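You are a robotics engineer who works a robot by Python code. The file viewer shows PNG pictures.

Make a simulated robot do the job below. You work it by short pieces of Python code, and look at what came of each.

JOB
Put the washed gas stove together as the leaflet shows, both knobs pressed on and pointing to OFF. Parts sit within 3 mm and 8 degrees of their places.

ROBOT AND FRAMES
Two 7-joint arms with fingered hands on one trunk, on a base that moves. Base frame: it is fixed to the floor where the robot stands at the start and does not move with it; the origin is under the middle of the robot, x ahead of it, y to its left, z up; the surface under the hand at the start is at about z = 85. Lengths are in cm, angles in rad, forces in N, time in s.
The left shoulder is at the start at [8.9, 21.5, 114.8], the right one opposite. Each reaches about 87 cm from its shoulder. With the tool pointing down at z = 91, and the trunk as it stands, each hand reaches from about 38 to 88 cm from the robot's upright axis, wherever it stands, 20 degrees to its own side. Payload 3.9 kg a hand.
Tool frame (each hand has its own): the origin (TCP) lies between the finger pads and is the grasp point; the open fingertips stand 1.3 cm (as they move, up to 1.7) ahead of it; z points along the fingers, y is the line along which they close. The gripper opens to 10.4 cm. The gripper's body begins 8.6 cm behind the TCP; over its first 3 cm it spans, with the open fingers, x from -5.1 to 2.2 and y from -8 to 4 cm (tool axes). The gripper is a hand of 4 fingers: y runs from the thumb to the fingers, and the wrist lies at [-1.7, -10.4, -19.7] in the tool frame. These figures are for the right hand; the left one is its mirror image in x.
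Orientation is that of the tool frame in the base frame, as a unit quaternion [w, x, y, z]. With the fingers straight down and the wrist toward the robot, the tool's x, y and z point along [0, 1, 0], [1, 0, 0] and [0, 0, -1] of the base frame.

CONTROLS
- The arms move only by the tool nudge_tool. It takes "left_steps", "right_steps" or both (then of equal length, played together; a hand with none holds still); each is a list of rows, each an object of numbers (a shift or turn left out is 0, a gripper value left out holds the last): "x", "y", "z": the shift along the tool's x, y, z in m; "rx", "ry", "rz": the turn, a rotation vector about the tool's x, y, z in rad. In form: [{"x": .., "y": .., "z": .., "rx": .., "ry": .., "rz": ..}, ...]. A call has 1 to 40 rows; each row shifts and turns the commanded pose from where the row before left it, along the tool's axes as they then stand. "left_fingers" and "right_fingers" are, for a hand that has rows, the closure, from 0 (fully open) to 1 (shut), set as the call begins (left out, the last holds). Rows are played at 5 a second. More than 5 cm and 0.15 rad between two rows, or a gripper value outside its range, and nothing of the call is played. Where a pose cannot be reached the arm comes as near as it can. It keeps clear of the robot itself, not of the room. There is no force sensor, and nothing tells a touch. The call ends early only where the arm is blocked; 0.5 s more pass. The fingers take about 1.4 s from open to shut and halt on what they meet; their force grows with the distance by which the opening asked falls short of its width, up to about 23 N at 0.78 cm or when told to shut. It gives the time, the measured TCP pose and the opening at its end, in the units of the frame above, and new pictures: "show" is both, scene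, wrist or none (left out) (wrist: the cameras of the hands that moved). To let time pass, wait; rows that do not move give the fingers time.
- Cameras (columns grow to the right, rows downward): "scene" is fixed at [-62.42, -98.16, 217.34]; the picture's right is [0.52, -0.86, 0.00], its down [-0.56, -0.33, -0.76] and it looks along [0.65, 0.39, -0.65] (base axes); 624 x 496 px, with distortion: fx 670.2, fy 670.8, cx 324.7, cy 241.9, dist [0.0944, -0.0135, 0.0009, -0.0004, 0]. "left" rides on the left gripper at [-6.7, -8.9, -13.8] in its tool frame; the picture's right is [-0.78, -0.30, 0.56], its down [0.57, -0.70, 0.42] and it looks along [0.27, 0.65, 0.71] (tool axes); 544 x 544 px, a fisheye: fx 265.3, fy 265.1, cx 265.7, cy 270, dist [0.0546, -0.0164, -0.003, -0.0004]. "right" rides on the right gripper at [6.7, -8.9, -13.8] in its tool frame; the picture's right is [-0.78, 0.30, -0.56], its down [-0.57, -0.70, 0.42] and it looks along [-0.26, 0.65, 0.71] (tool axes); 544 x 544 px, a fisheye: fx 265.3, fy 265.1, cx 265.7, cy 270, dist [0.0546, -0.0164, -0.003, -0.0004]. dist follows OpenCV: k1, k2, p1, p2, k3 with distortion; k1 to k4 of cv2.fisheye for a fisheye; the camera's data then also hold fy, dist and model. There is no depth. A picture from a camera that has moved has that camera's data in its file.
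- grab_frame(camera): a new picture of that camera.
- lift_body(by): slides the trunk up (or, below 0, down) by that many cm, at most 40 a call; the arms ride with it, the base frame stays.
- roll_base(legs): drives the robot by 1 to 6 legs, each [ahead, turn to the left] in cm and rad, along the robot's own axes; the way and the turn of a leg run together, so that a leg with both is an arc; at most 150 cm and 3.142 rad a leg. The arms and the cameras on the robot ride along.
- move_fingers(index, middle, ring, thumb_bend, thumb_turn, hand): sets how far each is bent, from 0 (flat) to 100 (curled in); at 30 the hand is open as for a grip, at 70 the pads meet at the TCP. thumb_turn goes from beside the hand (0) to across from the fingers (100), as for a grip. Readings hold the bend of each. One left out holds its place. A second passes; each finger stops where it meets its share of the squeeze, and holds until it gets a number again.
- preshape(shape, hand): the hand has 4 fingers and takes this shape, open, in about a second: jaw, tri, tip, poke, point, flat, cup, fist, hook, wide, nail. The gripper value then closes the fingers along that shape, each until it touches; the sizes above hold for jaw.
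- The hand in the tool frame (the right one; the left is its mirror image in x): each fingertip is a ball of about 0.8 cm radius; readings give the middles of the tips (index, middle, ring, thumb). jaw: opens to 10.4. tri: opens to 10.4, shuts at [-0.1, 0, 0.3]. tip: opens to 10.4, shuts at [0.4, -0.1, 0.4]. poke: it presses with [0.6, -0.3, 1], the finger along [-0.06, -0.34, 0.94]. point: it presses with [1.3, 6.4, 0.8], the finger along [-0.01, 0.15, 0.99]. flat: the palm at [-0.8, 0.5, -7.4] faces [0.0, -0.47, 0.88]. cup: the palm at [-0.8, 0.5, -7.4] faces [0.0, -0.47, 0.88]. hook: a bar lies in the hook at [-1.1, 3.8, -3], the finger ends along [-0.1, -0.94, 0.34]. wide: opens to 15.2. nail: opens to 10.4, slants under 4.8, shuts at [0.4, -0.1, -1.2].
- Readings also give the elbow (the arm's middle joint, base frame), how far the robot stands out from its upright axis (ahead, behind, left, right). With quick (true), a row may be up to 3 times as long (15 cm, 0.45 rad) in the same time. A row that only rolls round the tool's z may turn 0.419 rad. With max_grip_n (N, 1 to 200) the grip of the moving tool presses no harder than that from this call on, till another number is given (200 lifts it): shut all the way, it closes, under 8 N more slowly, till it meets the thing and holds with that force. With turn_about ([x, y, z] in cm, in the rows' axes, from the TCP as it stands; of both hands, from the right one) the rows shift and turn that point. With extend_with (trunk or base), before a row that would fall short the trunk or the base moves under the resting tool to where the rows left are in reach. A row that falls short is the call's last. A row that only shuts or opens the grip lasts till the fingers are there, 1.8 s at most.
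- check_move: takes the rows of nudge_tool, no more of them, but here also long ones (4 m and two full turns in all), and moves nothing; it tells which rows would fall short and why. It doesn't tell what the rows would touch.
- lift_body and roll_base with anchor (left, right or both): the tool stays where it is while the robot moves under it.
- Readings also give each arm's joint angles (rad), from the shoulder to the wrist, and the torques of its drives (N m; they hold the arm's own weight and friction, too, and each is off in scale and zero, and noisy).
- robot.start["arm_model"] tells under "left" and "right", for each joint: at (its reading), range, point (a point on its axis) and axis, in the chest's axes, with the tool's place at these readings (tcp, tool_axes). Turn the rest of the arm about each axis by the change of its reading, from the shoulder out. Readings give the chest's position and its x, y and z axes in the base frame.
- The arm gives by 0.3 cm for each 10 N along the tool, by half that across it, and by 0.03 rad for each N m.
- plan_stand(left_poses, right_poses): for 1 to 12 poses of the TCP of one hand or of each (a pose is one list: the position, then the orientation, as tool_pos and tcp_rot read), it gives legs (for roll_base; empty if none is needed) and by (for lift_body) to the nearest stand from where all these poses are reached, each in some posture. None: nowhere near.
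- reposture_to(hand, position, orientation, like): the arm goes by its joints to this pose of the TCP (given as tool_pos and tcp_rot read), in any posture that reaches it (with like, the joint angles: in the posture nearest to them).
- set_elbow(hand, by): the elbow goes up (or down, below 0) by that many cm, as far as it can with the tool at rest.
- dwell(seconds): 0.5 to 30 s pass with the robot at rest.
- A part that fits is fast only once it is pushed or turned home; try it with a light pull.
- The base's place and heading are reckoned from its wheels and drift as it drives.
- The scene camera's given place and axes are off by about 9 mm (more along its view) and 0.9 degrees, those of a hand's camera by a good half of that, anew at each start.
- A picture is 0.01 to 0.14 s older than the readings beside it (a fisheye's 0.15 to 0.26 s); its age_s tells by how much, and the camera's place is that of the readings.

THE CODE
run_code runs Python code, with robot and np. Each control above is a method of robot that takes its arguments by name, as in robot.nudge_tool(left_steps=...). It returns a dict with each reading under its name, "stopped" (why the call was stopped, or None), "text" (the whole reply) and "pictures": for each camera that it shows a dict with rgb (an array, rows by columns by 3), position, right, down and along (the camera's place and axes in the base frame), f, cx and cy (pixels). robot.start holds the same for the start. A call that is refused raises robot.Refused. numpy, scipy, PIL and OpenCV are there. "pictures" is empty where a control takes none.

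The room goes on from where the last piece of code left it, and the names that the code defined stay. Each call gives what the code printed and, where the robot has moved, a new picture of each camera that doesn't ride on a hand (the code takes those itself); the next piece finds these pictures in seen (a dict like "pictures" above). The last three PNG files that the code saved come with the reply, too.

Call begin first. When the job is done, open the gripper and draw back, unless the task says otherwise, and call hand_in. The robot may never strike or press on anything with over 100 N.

Request:
begin()

```text
The code runs in /workdir/runs/start0.
t: 0.0
left_tool_pos: [55.97, -1.76, 121.98]
left_tcp_rot: [0.0, 0.707, 0.707, -0.001]
left_gripper_width: 10.37
left_shape: jaw
left_bend: [30.0, 30.0, 30.0, 30.0, 98.0]
left_fingertips: [[-1.19, 5.92, 0.31], [1.15, 6.03, 0.41], [3.53, 6.0, 0.02], [-0.02, -6.02, 0.09]]
left_joint angles: [1.899, 0.78, -1.011, 1.333, -1.791, 1.707, -2.211]
left_joint torques: [16.65, 5.58, 7.32, -1.65, 0.14, -0.48, 0.03]
left_elbow: [33.86, 29.38, 127.98]
right_tool_pos: [39.84, -45.68, 116.57]
right_tcp_rot: [0.0, 0.707, 0.707, 0.0]
right_gripper_width: 10.38
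right_shape: jaw
right_bend: [30.0, 30.0, 30.0, 30.0, 98.0]
right_fingertips: [[1.2, 5.93, 0.26], [-1.1, 5.99, 0.43], [-3.46, 5.96, -0.01], [0.02, -6.03, 0.12]]
right_joint angles: [0.147, 1.258, 0.838, 2.133, 1.47, -1.983, 0.374]
right_joint torques: [4.66, 12.75, 3.87, -0.05, -0.95, 0.57, 0.08]
right_elbow: [11.37, -50.58, 105.88]
trunk travel left (down, up): [-57.5, 36.5]
robot x, y, heading: [0.12, -0.18, 0.0]
stands out: [63.7, 23.5, 36.6, 57.4]
chest position: [-0.02, -0.1, 112.31]
chest axes: [[1.0, 0.0, -0.0002], [0.0, 1.0, 0.0001], [0.0002, -0.0001, 1.0]]
at 0 s; pictures: scene
```

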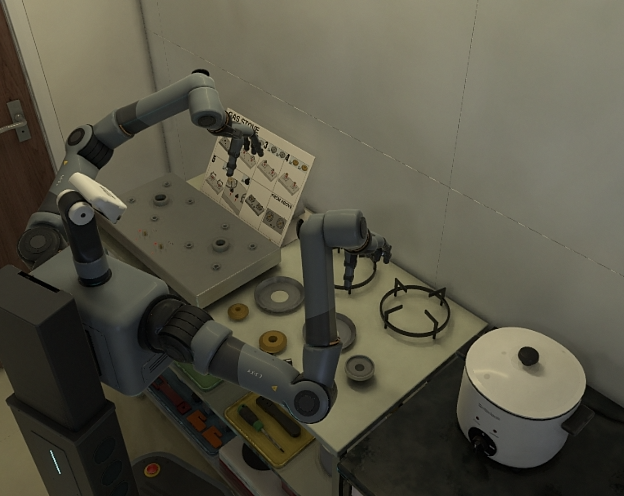

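```python
from PIL import Image
import numpy as np, cv2
print(robot.start.keys())
print({k:(v.keys()) for k,v in robot.start['pictures'].items()})
def save(p,name,s=1):
    im=Image.fromarray(p['rgb'].astype(np.uint8))
    if s!=1: im=im.resize((int(im.width*s),int(im.height*s)),Image.LANCZOS)
    im.save(name)
l=robot.grab_frame(camera='left'); r=robot.grab_frame(camera='right')
print(l.keys()); print(l['text'])
for k,v in l['pictures']['left'].items():
    if k!='rgb': print(k,v)
save(l['pictures']['left'],'l.png',2);save(r['pictures']['right'],'r.png',2)
save(robot.start['pictures']['scene'],'s.png',2.5)
print(robot.start['arm_model'])
```

```text
dict_keys(['stopped', 'text', 't', 'left_tool_pos', 'left_tcp_rot', 'left_gripper_width', 'left_shape', 'left_bend', 'left_fingertips', 'left_joint angles', 'left_joint torques', 'left_elbow', 'right_tool_pos', 'right_tcp_rot', 'right_gripper_width', 'right_shape', 'right_bend', 'right_fingertips', 'right_joint angles', 'right_joint torques', 'right_elbow', 'trunk travel left (down, up)', 'robot x, y, heading', 'stands out', 'chest position', 'chest axes', 'pictures', 'arm_model'])
{'scene': dict_keys(['position', 'right', 'down', 'along', 'f', 'cx', 'cy', 'fy', 'dist', 'model', 'age_s', 'rgb']), 'right': dict_keys(['position', 'right', 'down', 'along', 'f', 'cx', 'cy', 'fy', 'dist', 'model', 'age_s', 'rgb']), 'left': dict_keys(['position', 'right', 'down', 'along', 'f', 'cx', 'cy', 'fy', 'dist', 'model', 'age_s', 'rgb'])}
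dict_keys(['stopped', 'text', 'taken', 'pictures'])
taken
position [ 47.01  -8.28 135.63]
right [-0.2962 -0.7766 -0.5561]
down [-0.7019  0.5718 -0.4247]
along [ 0.6478  0.2645 -0.7144]
f 265.3
cx 265.7
cy 270.0
fy 265.1
dist [ 0.0546 -0.0164 -0.003  -0.0004]
model fisheye
age_s 0.216
{'left': {'at': [1.89944, 0.77946, -1.01124, 1.33308, -1.79071, 1.70676, -2.21063], 'range': [[-1.15192, 2.96706], [-0.40143, 2.56563], [-2.56563, 2.56563], [0.03491, 2.51327], [-2.86234, 2.86234], [-2.00713, 2.00713], [-3.00197, 3.00197]], 'point': [[6.98, 15.37, 0.01], [8.93, 21.52, 2.6], [16.21, 24.61, 6.16], [33.8, 29.13, 15.58], [40.35, 22.12, 21.57], [45.47, 0.03, 29.36], [48.78, 0.03, 24.97]], 'axis': [[0.0, -0.9554, -0.2954], [-0.3229, -0.2796, 0.9042], [-0.8397, -0.3562, -0.41], [0.5054, -0.2363, -0.8299], [-0.3909, 0.7947, -0.4644], [0.6405, 0.5972, 0.4828], [-0.602, 0.0001, 0.7985]], 'slides': [False, False, False, False, False, False, False], 'tcp': [55.92, -1.65, 9.71], 'tool_axes': [[-0.0001, 1.0, -0.0001], [1.0, 0.0001, 0.0002], [0.0002, -0.0001, -1.0]]}, 'right': {'at': [0.14661, 1.25821, 0.83776, 2.13192, 1.46974, -1.98252, 0.3742], 'range': [[-1.15192, 2.96706], [-0.40143, 2.56563], [-2.56563, 2.56563], [0.03491, 2.51327], [-2.86234, 2.86234], [-2.00713, 2.00713], [-3.00197, 3.00197]], 'point': [[6.98, -15.34, 0.01], [7.28, -22.28, 0.03], [8.01, -30.52, -2.58], [11.42, -50.35, -6.32], [17.34, -49.41, 3.27], [29.35, -47.37, 23.93], [32.66, -47.37, 19.53]], 'axis': [[0.0, -0.9553, 0.2957], [-0.9893, -0.0432, -0.1397], [0.084, -0.9498, -0.3014], [-0.8152, -0.2395, 0.5274], [0.4404, 0.335, 0.8329], [0.292, -0.9308, 0.2199], [0.6018, 0.0001, -0.7987]], 'slides': [False, False, False, False, False, False, False], 'tcp': [39.79, -45.69, 4.27], 'tool_axes': [[-0.0001, 1.0, 0.0001],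 [1.0, 0.0001, 0.0], [0.0, 0.0001, -1.0]]}}
at 0 s; pictures: l.png, r.png, s.png
```

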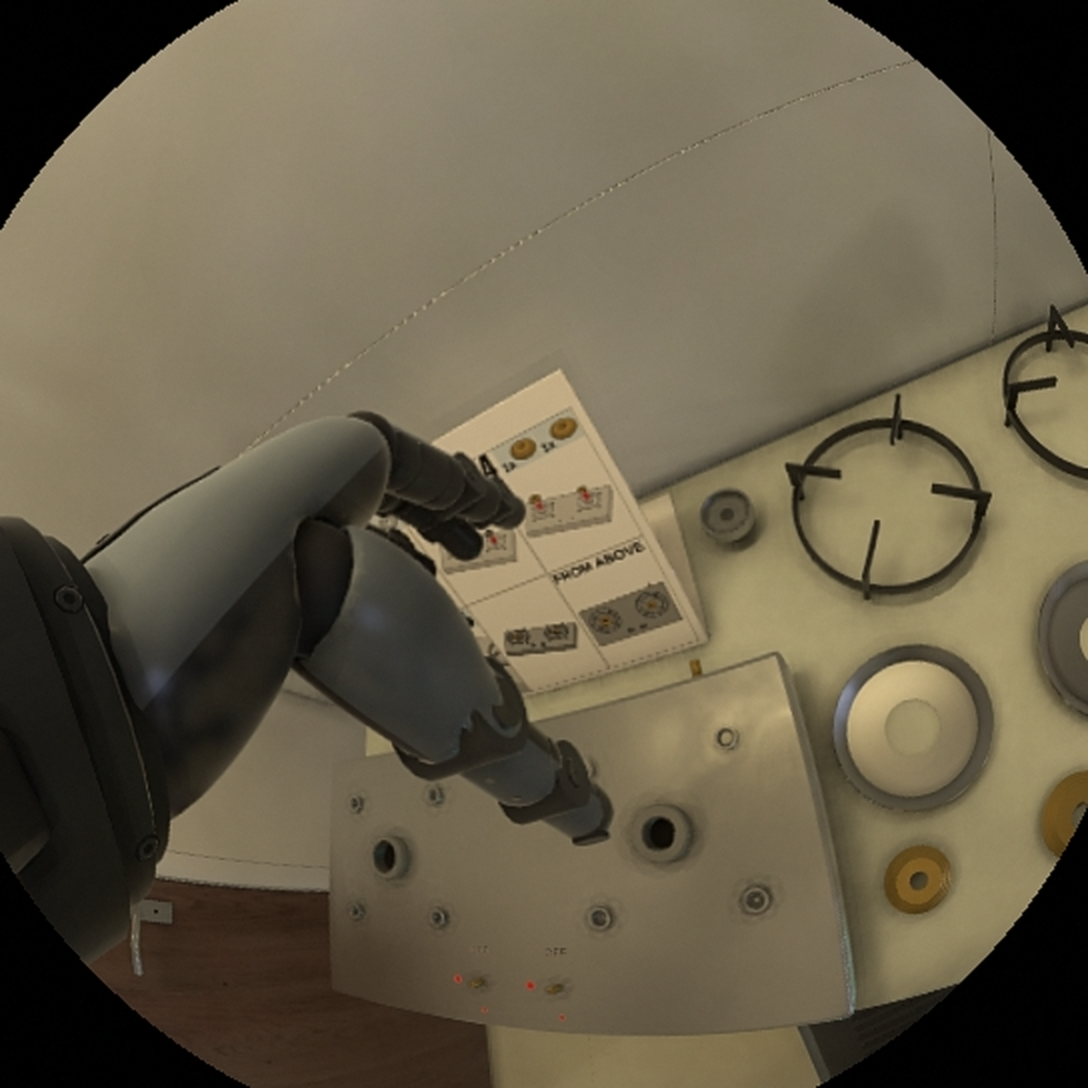

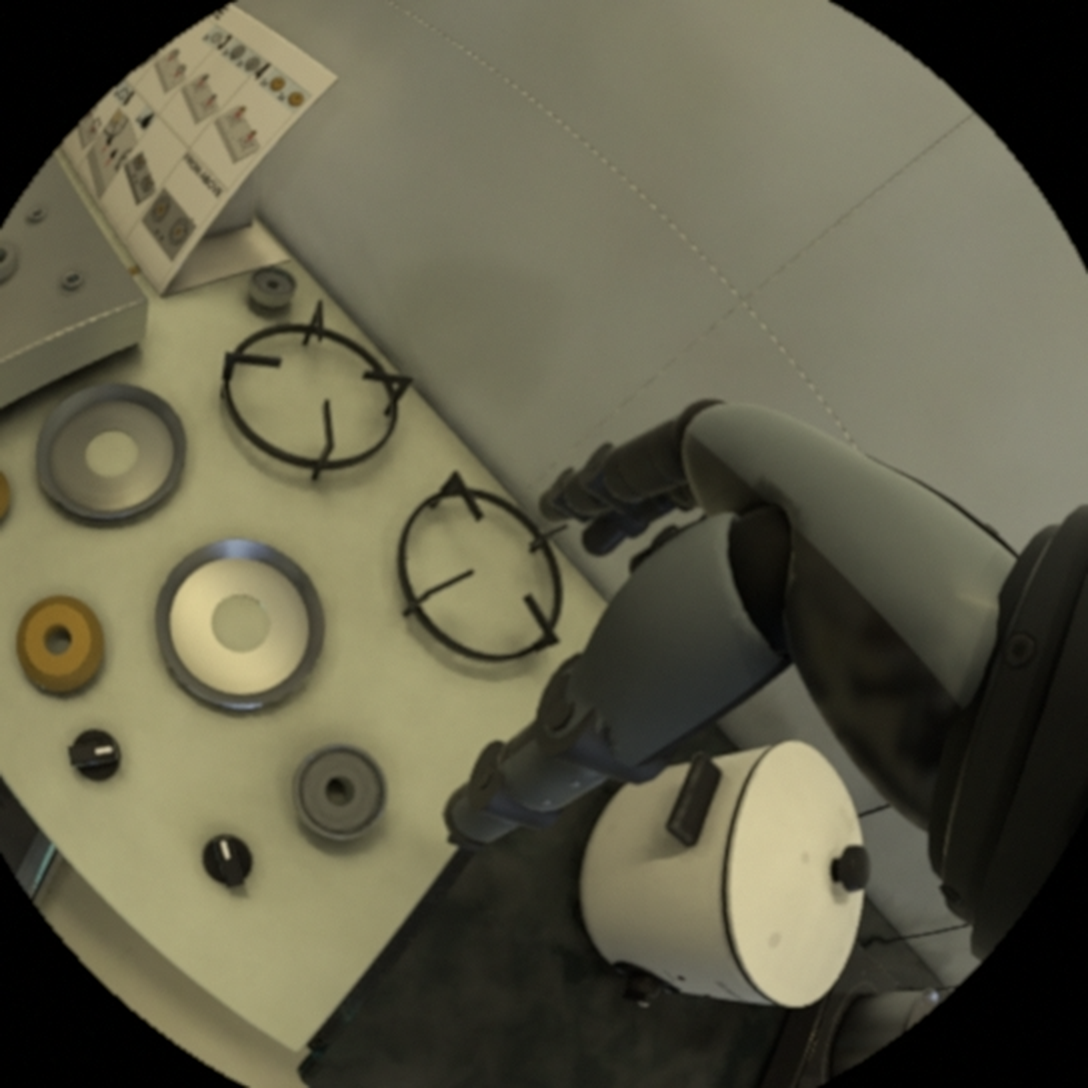

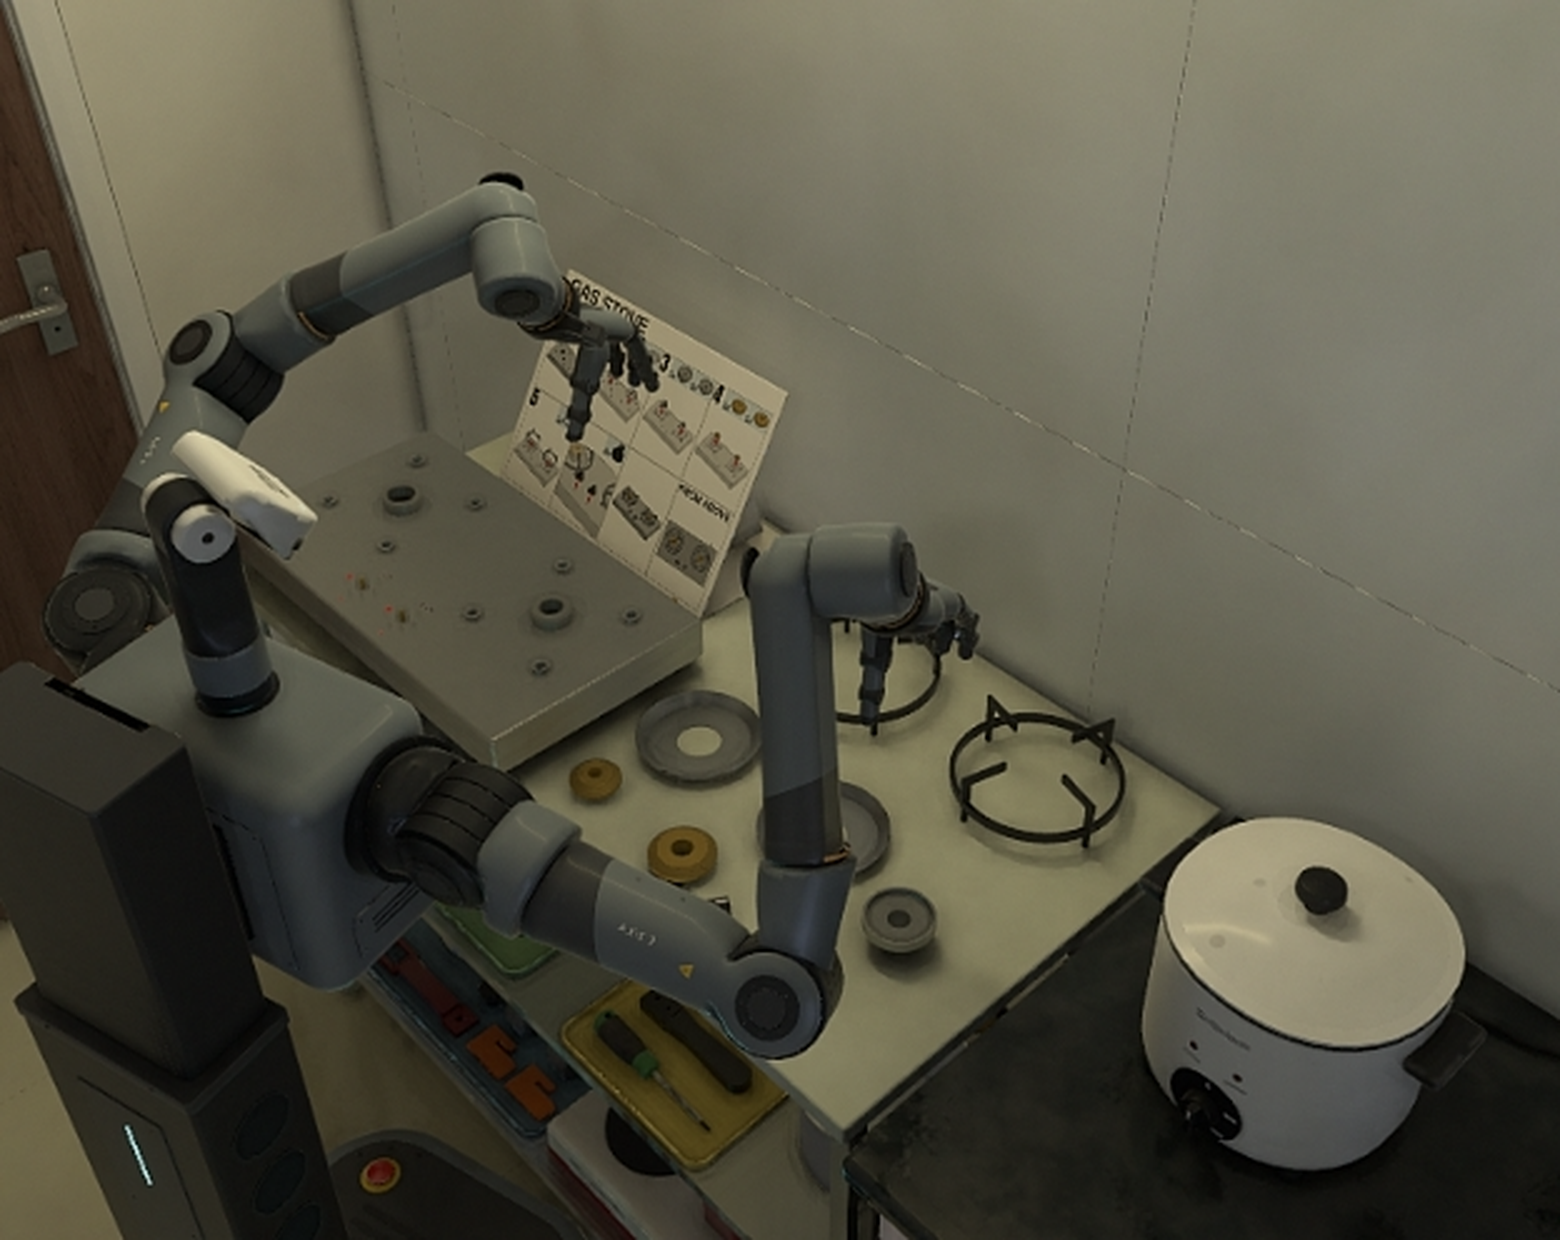

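```python
import pickle
from scipy.spatial.transform import Rotation as Rot
from scipy.optimize import least_squares
from PIL import ImageDraw
np.set_printoptions(precision=3,suppress=True,linewidth=160)
def camR(p): return np.array([p['right'],p['down'],p['along']],float).T
def proj(p,X):
    X=np.asarray(X,float); sh=X.shape[:-1]; X=X.reshape(-1,3)
    c=(X-np.array(p['position']))@camR(p)
    d=np.array(p['dist'])
    if p['model']=='fisheye':
        r=np.hypot(c[:,0],c[:,1])+1e-12; th=np.arctan2(r,c[:,2])
        td=th*(1+d[0]*th**2+d[1]*th**4+d[2]*th**6+d[3]*th**8)
        x=c[:,0]/r*td;y=c[:,1]/r*td
    else:
        a=c[:,0]/c[:,2];b=c[:,1]/c[:,2];r2=a*a+b*b
        k=1+d[0]*r2+d[1]*r2**2+d[4]*r2**3
        x=a*k+2*d[2]*a*b+d[3]*(r2+2*a*a);y=b*k+d[2]*(r2+2*b*b)+2*d[3]*a*b
    return np.stack([p['f']*x+p['cx'],p['fy']*y+p['cy']],-1).reshape(sh+(2,))
def ray(p,uv):
    uv=np.asarray(uv,float); sh=uv.shape[:-1]; uv=uv.reshape(-1,2)
    d=np.array(p['dist'])
    x=(uv[:,0]-p['cx'])/p['f'];y=(uv[:,1]-p['cy'])/p['fy']
    if p['model']=='fisheye':
        td=np.hypot(x,y)+1e-12; th=td.copy()
        for i in range(20): th=td/(1+d[0]*th**2+d[1]*th**4+d[2]*th**6+d[3]*th**8)
        c=np.stack([np.sin(th)*x/td,np.sin(th)*y/td,np.cos(th)],-1)
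    else:
        K=np.array([[p['f'],0,p['cx']],[0,p['fy'],p['cy']],[0,0,1.]])
        n=cv2.undistortPoints(uv.reshape(-1,1,2),K,d).reshape(-1,2)
        c=np.c_[n,np.ones(len(n))]; c/=np.linalg.norm(c,axis=1)[:,None]
    return (c@camR(p).T).reshape(sh+(3,))
def onz(p,uv,z):
    r=ray(p,uv); o=np.array(p['position'],float)
    return o+r*((z-o[2])/r[...,2])[...,None]
def tri(obs):
    A=np.zeros((3,3));b=np.zeros(3)
    for p,uv in obs:
        r=ray(p,uv);M=np.eye(3)-np.outer(r,r);A+=M;b+=M@np.array(p['position'])
    X=np.linalg.solve(A,b)
    return X,[float(np.round(np.linalg.norm(proj(p,X)-uv),1)) for p,uv in obs]
def ortho(p,x0,x1,y0,y1,z,ppc=20):
    # top view: up=+x, left=+y
    xs=x1-(np.arange(int((x1-x0)*ppc))+.5)/ppc; ys=y1-(np.arange(int((y1-y0)*ppc))+.5)/ppc
    X,Y=np.meshgrid(xs,ys,indexing='ij')
    uv=proj(p,np.stack([X,Y,np.full_like(X,z)],-1)).astype(np.float32)
    return cv2.remap(p['rgb'].astype(np.uint8),uv[...,0],uv[...,1],cv2.INTER_CUBIC)
def gridim(im,x0,x1,y0,y1,ppc,step=5):
    im=Image.fromarray(im);d=ImageDraw.Draw(im)
    for x in np.arange(np.ceil(x0/step)*step,x1,step):
        r=(x1-x)*ppc; d.line([(0,r),(12,r)],fill=(255,0,0)); d.text((14,r-5),f'{x:g}',fill=(255,0,0))
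        for y in np.arange(np.ceil(y0/step)*step,y1,step):
            c=(y1-y)*ppc; d.line([(c-3,r),(c+3,r)],fill=(255,0,0)); d.line([(c,r-3),(c,r+3)],fill=(255,0,0))
    for y in np.arange(np.ceil(y0/step)*step,y1,step):
        c=(y1-y)*ppc; d.line([(c,0),(c,12)],fill=(255,0,0)); d.text((c-6,14),f'{y:g}',fill=(255,0,0))
    return im
def osave(p,name,x0,x1,y0,y1,z,ppc=20,step=5):
    gridim(ortho(p,x0,x1,y0,y1,z,ppc),x0,x1,y0,y1,ppc,step).save(name)
def look(p,target,fov=40,n=900,up=(0,0,1)):
    # virtual pinhole
    o=np.array(p['position'],float); a=np.array(target,float)-o; a/=np.linalg.norm(a)
    up=np.array(up,float)
    r=np.cross(a,up); r/=np.linalg.norm(r); d=np.cross(a,r)
    f=n/2/np.tan(np.radians(fov/2))
    u,v=np.meshgrid(np.arange(n)-n/2,np.arange(n)-n/2)
    D=a+u[...,None]/f*r+v[...,None]/f*d
    uv=proj(p,o+D).astype(np.float32)
    im=cv2.remap(p['rgb'].astype(np.uint8),uv[...,0],uv[...,1],cv2.INTER_CUBIC)
    return dict(rgb=im,position=o,right=r,down=d,along=a,f=f,fy=f,cx=n/2,cy=n/2,dist=np.zeros(5),model='pin')
L0=l['pictures']['left'];R0=r['pictures']['right'];S0=robot.start['pictures']['scene']
for nm,o in dict(
 tray1=[(L0,(910/2,727/2)),(R0,(111/2,454/2)),(S0,(698/2.5,742/2.5))],
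 burnR=[(L0,(660/2,832/2)),(S0,(551/2.5,607/2.5))],
 burnL=[(L0,(385/2,856/2)),(S0,(401/2.5,493/2.5))],
 stemR=[(L0,(555/2,988/2)),(S0,(402/2.5,616/2.5))],
 stemL=[(L0,(478/2,983/2)),(S0,(362/2.5,583/2.5))],
 leafTR=[(L0,(560/2,369/2)),(R0,(336/2,76/2)),(S0,(787/2.5,392/2.5))],
 leafBR=[(L0,(707/2,640/2)),(R0,(165/2,294/2)),(S0,(702/2.5,615/2.5))],
 headS=[(L0,(727/2,513/2)),(R0,(272/2,285/2))],
 headB=[(R0,(339/2,790/2)),(S0,(898/2.5,918/2.5))],
 capB=[(R0,(58/2,637/2)),(S0,(681/2.5,848/2.5))],
 capS=[(L0,(918/2,880/2)),(S0,(595/2.5,773/2.5))],
).items(): print(nm,*tri(o))
osave(R0,'r.png',15,80,-65,10,85,14)
osave(L0,'l.png',15,80,-40,55,92,12)
```

```text
tray1 [ 50.479 -14.532  79.799] [3.1, 11.2, 6.4]
burnR [53.289  9.011 85.839] [3.7, 2.3]
burnL [61.412 40.132 87.962] [9.4, 7.2]
stemR [42.379 23.372 87.207] [8.6, 5.7]
stemL [44.6   31.585 87.744] [9.5, 6.6]
leafTR [ 80.305  -8.303 110.826] [11.6, 8.1, 10.8]
leafBR [69.708 -2.24  80.575] [0.2, 10.6, 8.1]
headS [ 77.927 -11.845  87.135] [1.4, 1.2]
headB [ 37.195 -49.117  81.37 ] [3.0, 2.2]
capB [ 35.373 -21.516  77.991] [5.3, 3.6]
capS [37.606 -9.112 80.565] [2.0, 1.3]
at 0 s; pictures: r.png, l.png
```

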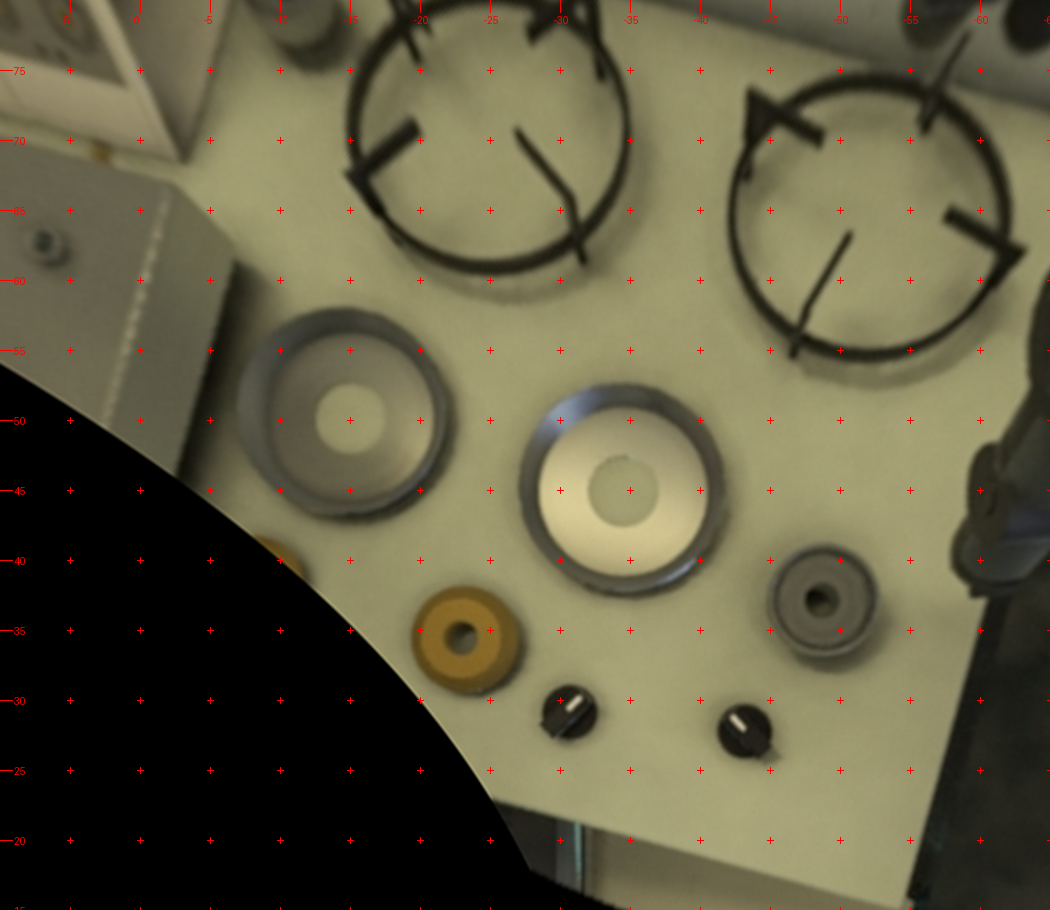

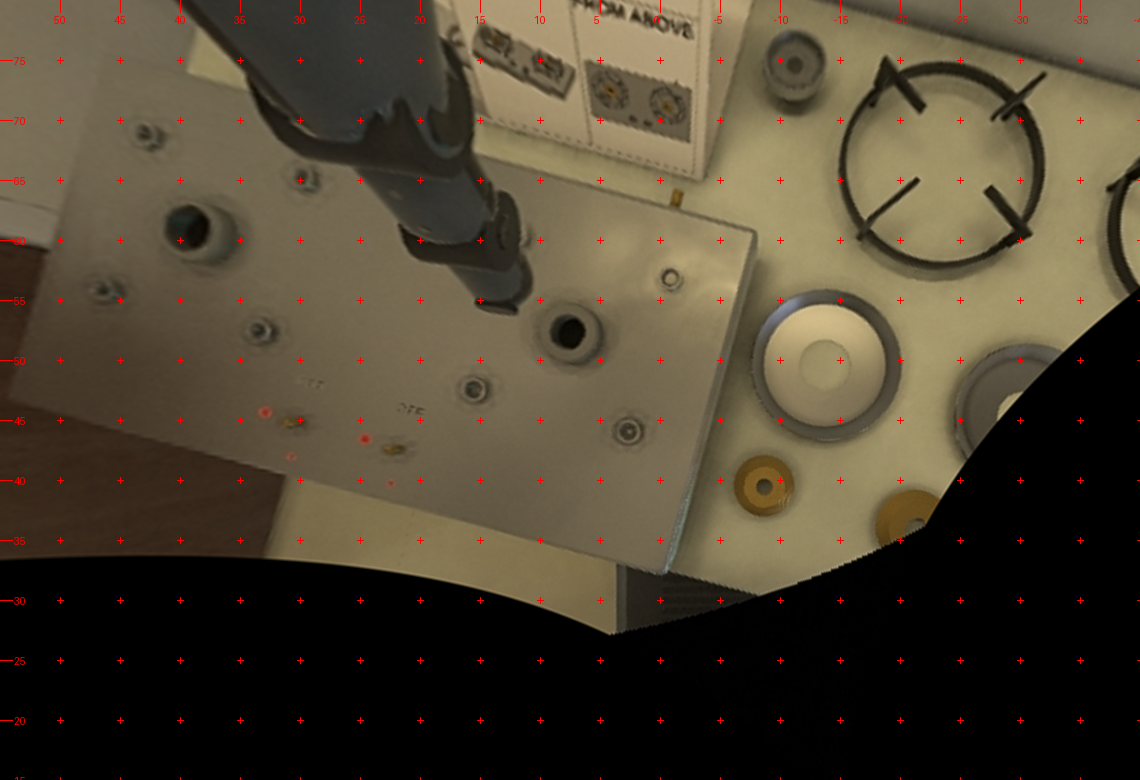

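```python
def q2R(q): return Rot.from_quat([q[1],q[2],q[3],q[0]]).as_matrix()
def R2q(R):
    q=Rot.from_matrix(R).as_quat(); return [float(q[3]),float(q[0]),float(q[1]),float(q[2])]
ST=dict(robot.start)
def upd(res):
    for k,v in res.items():
        if k not in('pictures',): ST[k]=v
    if res.get('stopped'): print('STOPPED:',res['stopped'])
    return res
def pose(h): return np.array(ST[h+'_tool_pos'],float),q2R(ST[h+'_tcp_rot'])
CMD={h:pose(h) for h in('left','right')}
RD=np.array([[0,1,0],[1,0,0],[0,0,-1.]]).T
def Rz(a): return Rot.from_euler('z',a,degrees=True).as_matrix()
def Rx(a): return Rot.from_euler('x',a,degrees=True).as_matrix()
def Ry(a): return Rot.from_euler('y',a,degrees=True).as_matrix()
def mkrows(p0,R0,p1,R1,step=3.0,rstep=0.1,n=None):
    rv=Rot.from_matrix(R0.T@R1).as_rotvec()
    if n is None: n=max(1,int(np.ceil(np.linalg.norm(p1-p0)/step-1e-9)),int(np.ceil(np.linalg.norm(rv)/rstep-1e-9)))
    rows=[];R=R0.copy();dR=Rot.from_rotvec(rv/n).as_matrix()
    for i in range(n):
        d=R.T@(p1-p0)/n/100
        rows.append(dict(x=float(d[0]),y=float(d[1]),z=float(d[2]),rx=float(rv[0]/n),ry=float(rv[1]/n),rz=float(rv[2]/n)))
        R=R@dR
    return rows
def err(h):
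    p,R=pose(h);pc,Rc=CMD[h]
    return p-pc,np.degrees(Rot.from_matrix(R@Rc.T).as_rotvec())
def move(h,p=None,R=None,step=3.0,rstep=0.1,fingers=None,quiet=False,**kw):
    p0,R0=CMD[h]
    p=p0.copy() if p is None else np.array(p,float); R=R0 if R is None else R
    rows=mkrows(p0,R0,p,R,step,rstep)
    ok=True
    for i in range(0,len(rows),40):
        a={h+'_steps':rows[i:i+40]}
        if fingers is not None: a[h+'_fingers']=fingers
        res=upd(robot.nudge_tool(**a,**kw))
        if res['stopped']: ok=False;print(res['text']);break
    CMD[h]=(p,R)
    e,er=err(h)
    if not quiet or not ok: print(h,'at',pose(h)[0],'err',e,er,'w',ST[h+'_gripper_width'])
    if not ok: CMD[h]=pose(h)
    return res
def chk(h,p,R=None):
    p0,R0=CMD[h]; R=R0 if R is None else R
    rows=mkrows(p0,R0,np.array(p,float),R,5,0.15)
    res=robot.check_move(**{h+'_steps':rows}); print(res['text']); return res
SHOTS=[]
def shot(h):
    p=robot.grab_frame(camera=h)['pictures'][h]
    p=dict(p)
    if h!='scene': p['tp'],p['tR']=pose(h); p['joints']=list(ST[h+'_joint angles'])
    p['cam']=h;p['id']=len(SHOTS);SHOTS.append(p)
    return p
a=shot('left');b=shot('right')
chk('left',[54,32,112])
```

```text
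every row is in reach
left fingertips at the last pose, as now bent (base frame): [[59.9, 30.9, 111.7], [60.0, 33.2, 111.6], [60.0, 35.6, 112.0], [48.0, 32.1, 111.9]]
at 0 s; pictures: scene
```

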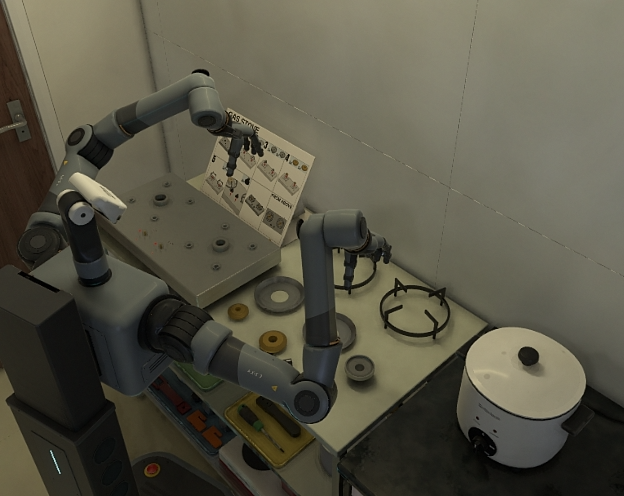

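```python
move('left',[55,15,118],RD); robot.dwell(seconds=0.5); a=shot('left')
move('left',[55,33,113],RD); robot.dwell(seconds=0.5); a=shot('left')
save(a,'l.png',2)
save(look(a,[78,14,97],65,1100),'l2.png')
```

```text
left at [ 54.92  15.01 117.97] err [-0.08  0.01 -0.03] [-0.081  0.081  0.   ] w 10.37
left at [ 54.9   33.17 113.08] err [-0.1   0.17  0.08] [-0.162  0.     0.   ] w 10.37
at 5 s; pictures: scene, l.png, l2.png
```

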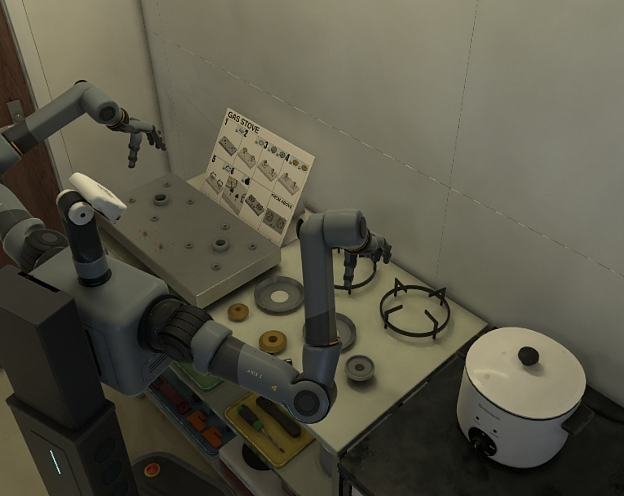

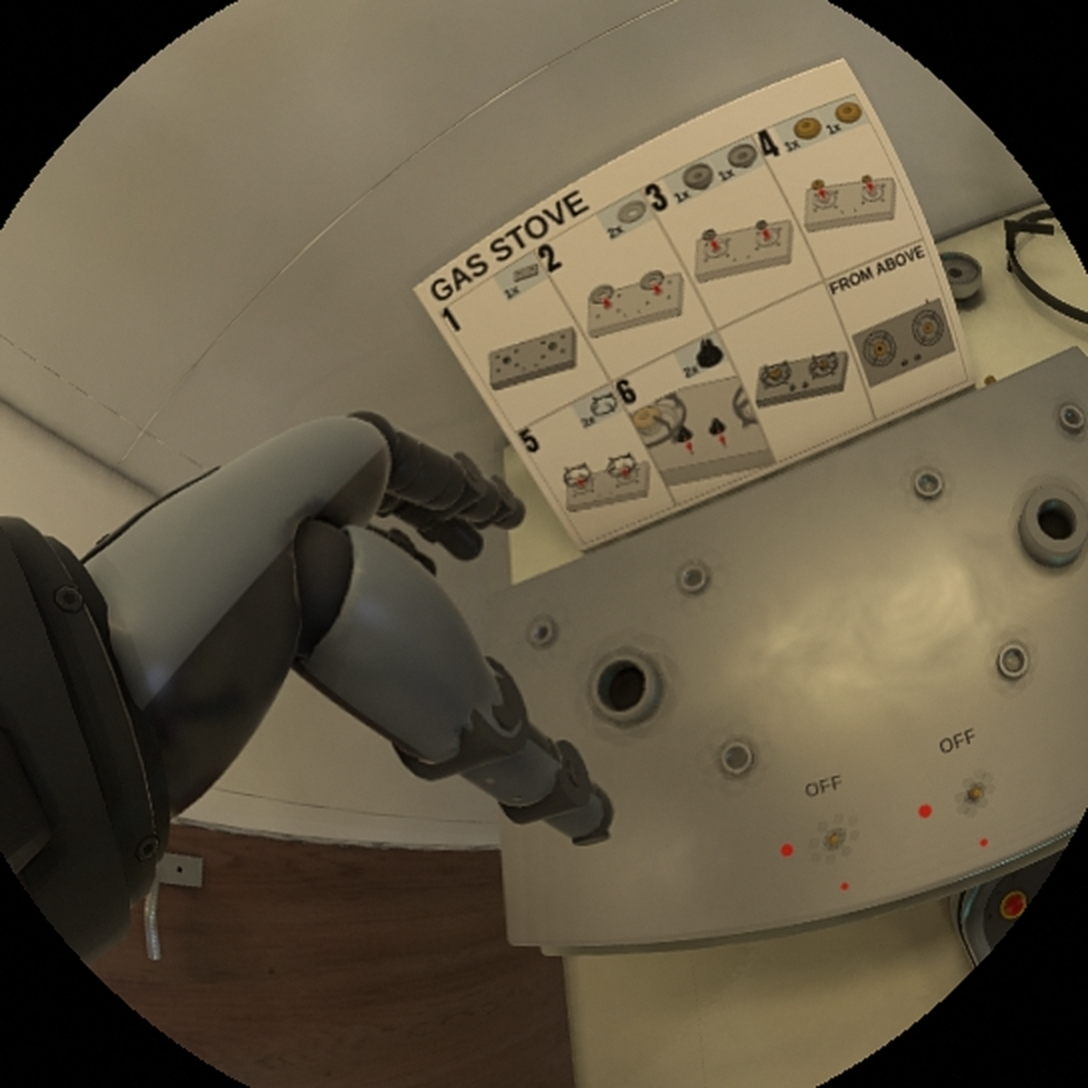

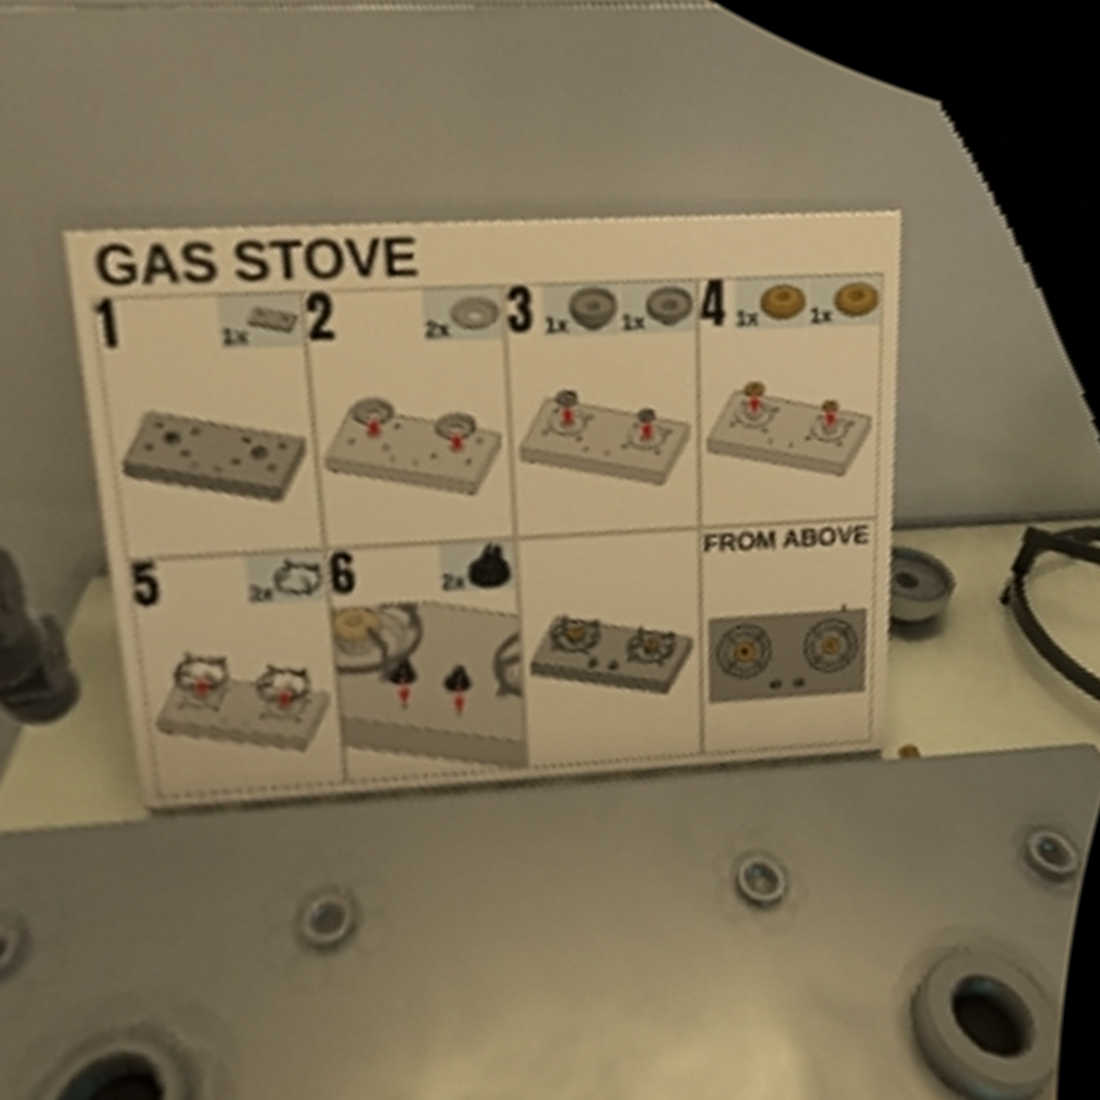

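```python
A1=SHOTS[2];A2=SHOTS[3]
save(A1,'l.png',2)
for nm,o in dict(
 burnR=[(L0,(660/2,832/2)),(A2,(1057/2,518/2))],
 burnL=[(L0,(385/2,856/2)),(A2,(622/2,686/2))],
 dotL=[(L0,(458/2,979/2)),(A2,(787/2,850/2))],
 dotR=[(L0,(530/2,985/2)),(A2,(925/2,811/2))],
 leafTR=[(L0,(560/2,369/2)),(A2,(845/2,58/2))],
 leafBR=[(L0,(707/2,640/2)),(A2,(973/2,385/2))],
).items(): print(nm,*tri(o))
```

```text
burnR [52.049  6.895 93.546] [0.3, 0.4]
burnL [59.994 36.514 94.299] [0.6, 1.0]
dotL [45.578 31.909 92.973] [0.3, 0.4]
dotR [43.426 24.005 92.7  ] [0.1, 0.2]
leafTR [ 81.976  -7.087 110.792] [2.2, 2.3]
leafBR [67.842 -2.678 84.495] [1.0, 1.2]
at 5 s; pictures: l.png
```

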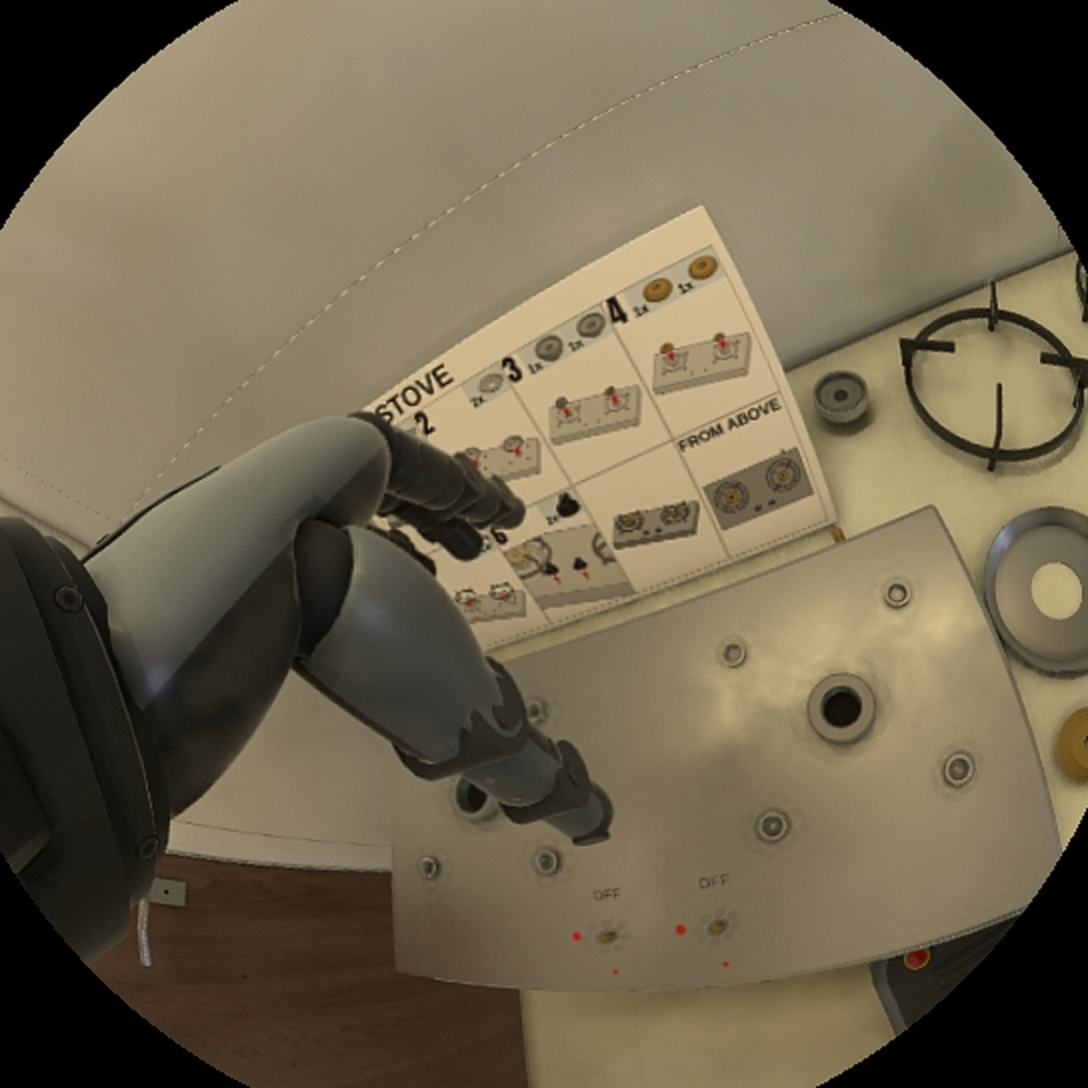

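```python
move('left',[68,30,104],RD); robot.dwell(seconds=0.5); a=shot('left')
save(look(a,[80,18,97],90,1300),'l1.png')
move('left',[67,14,103],RD); robot.dwell(seconds=0.5); b=shot('left')
save(look(b,[75,3,95],70,1300),'l2.png')
save(b,'l.png',2)
```

```text
left at [ 67.97  30.1  104.04] err [-0.03  0.1   0.04] [-0.081  0.081  0.   ] w 10.37
left at [ 66.93  14.15 102.88] err [-0.07  0.15 -0.12] [-0.081  0.081  0.   ] w 10.37
at 9 s; pictures: scene, l1.png, l2.png, l.png
```

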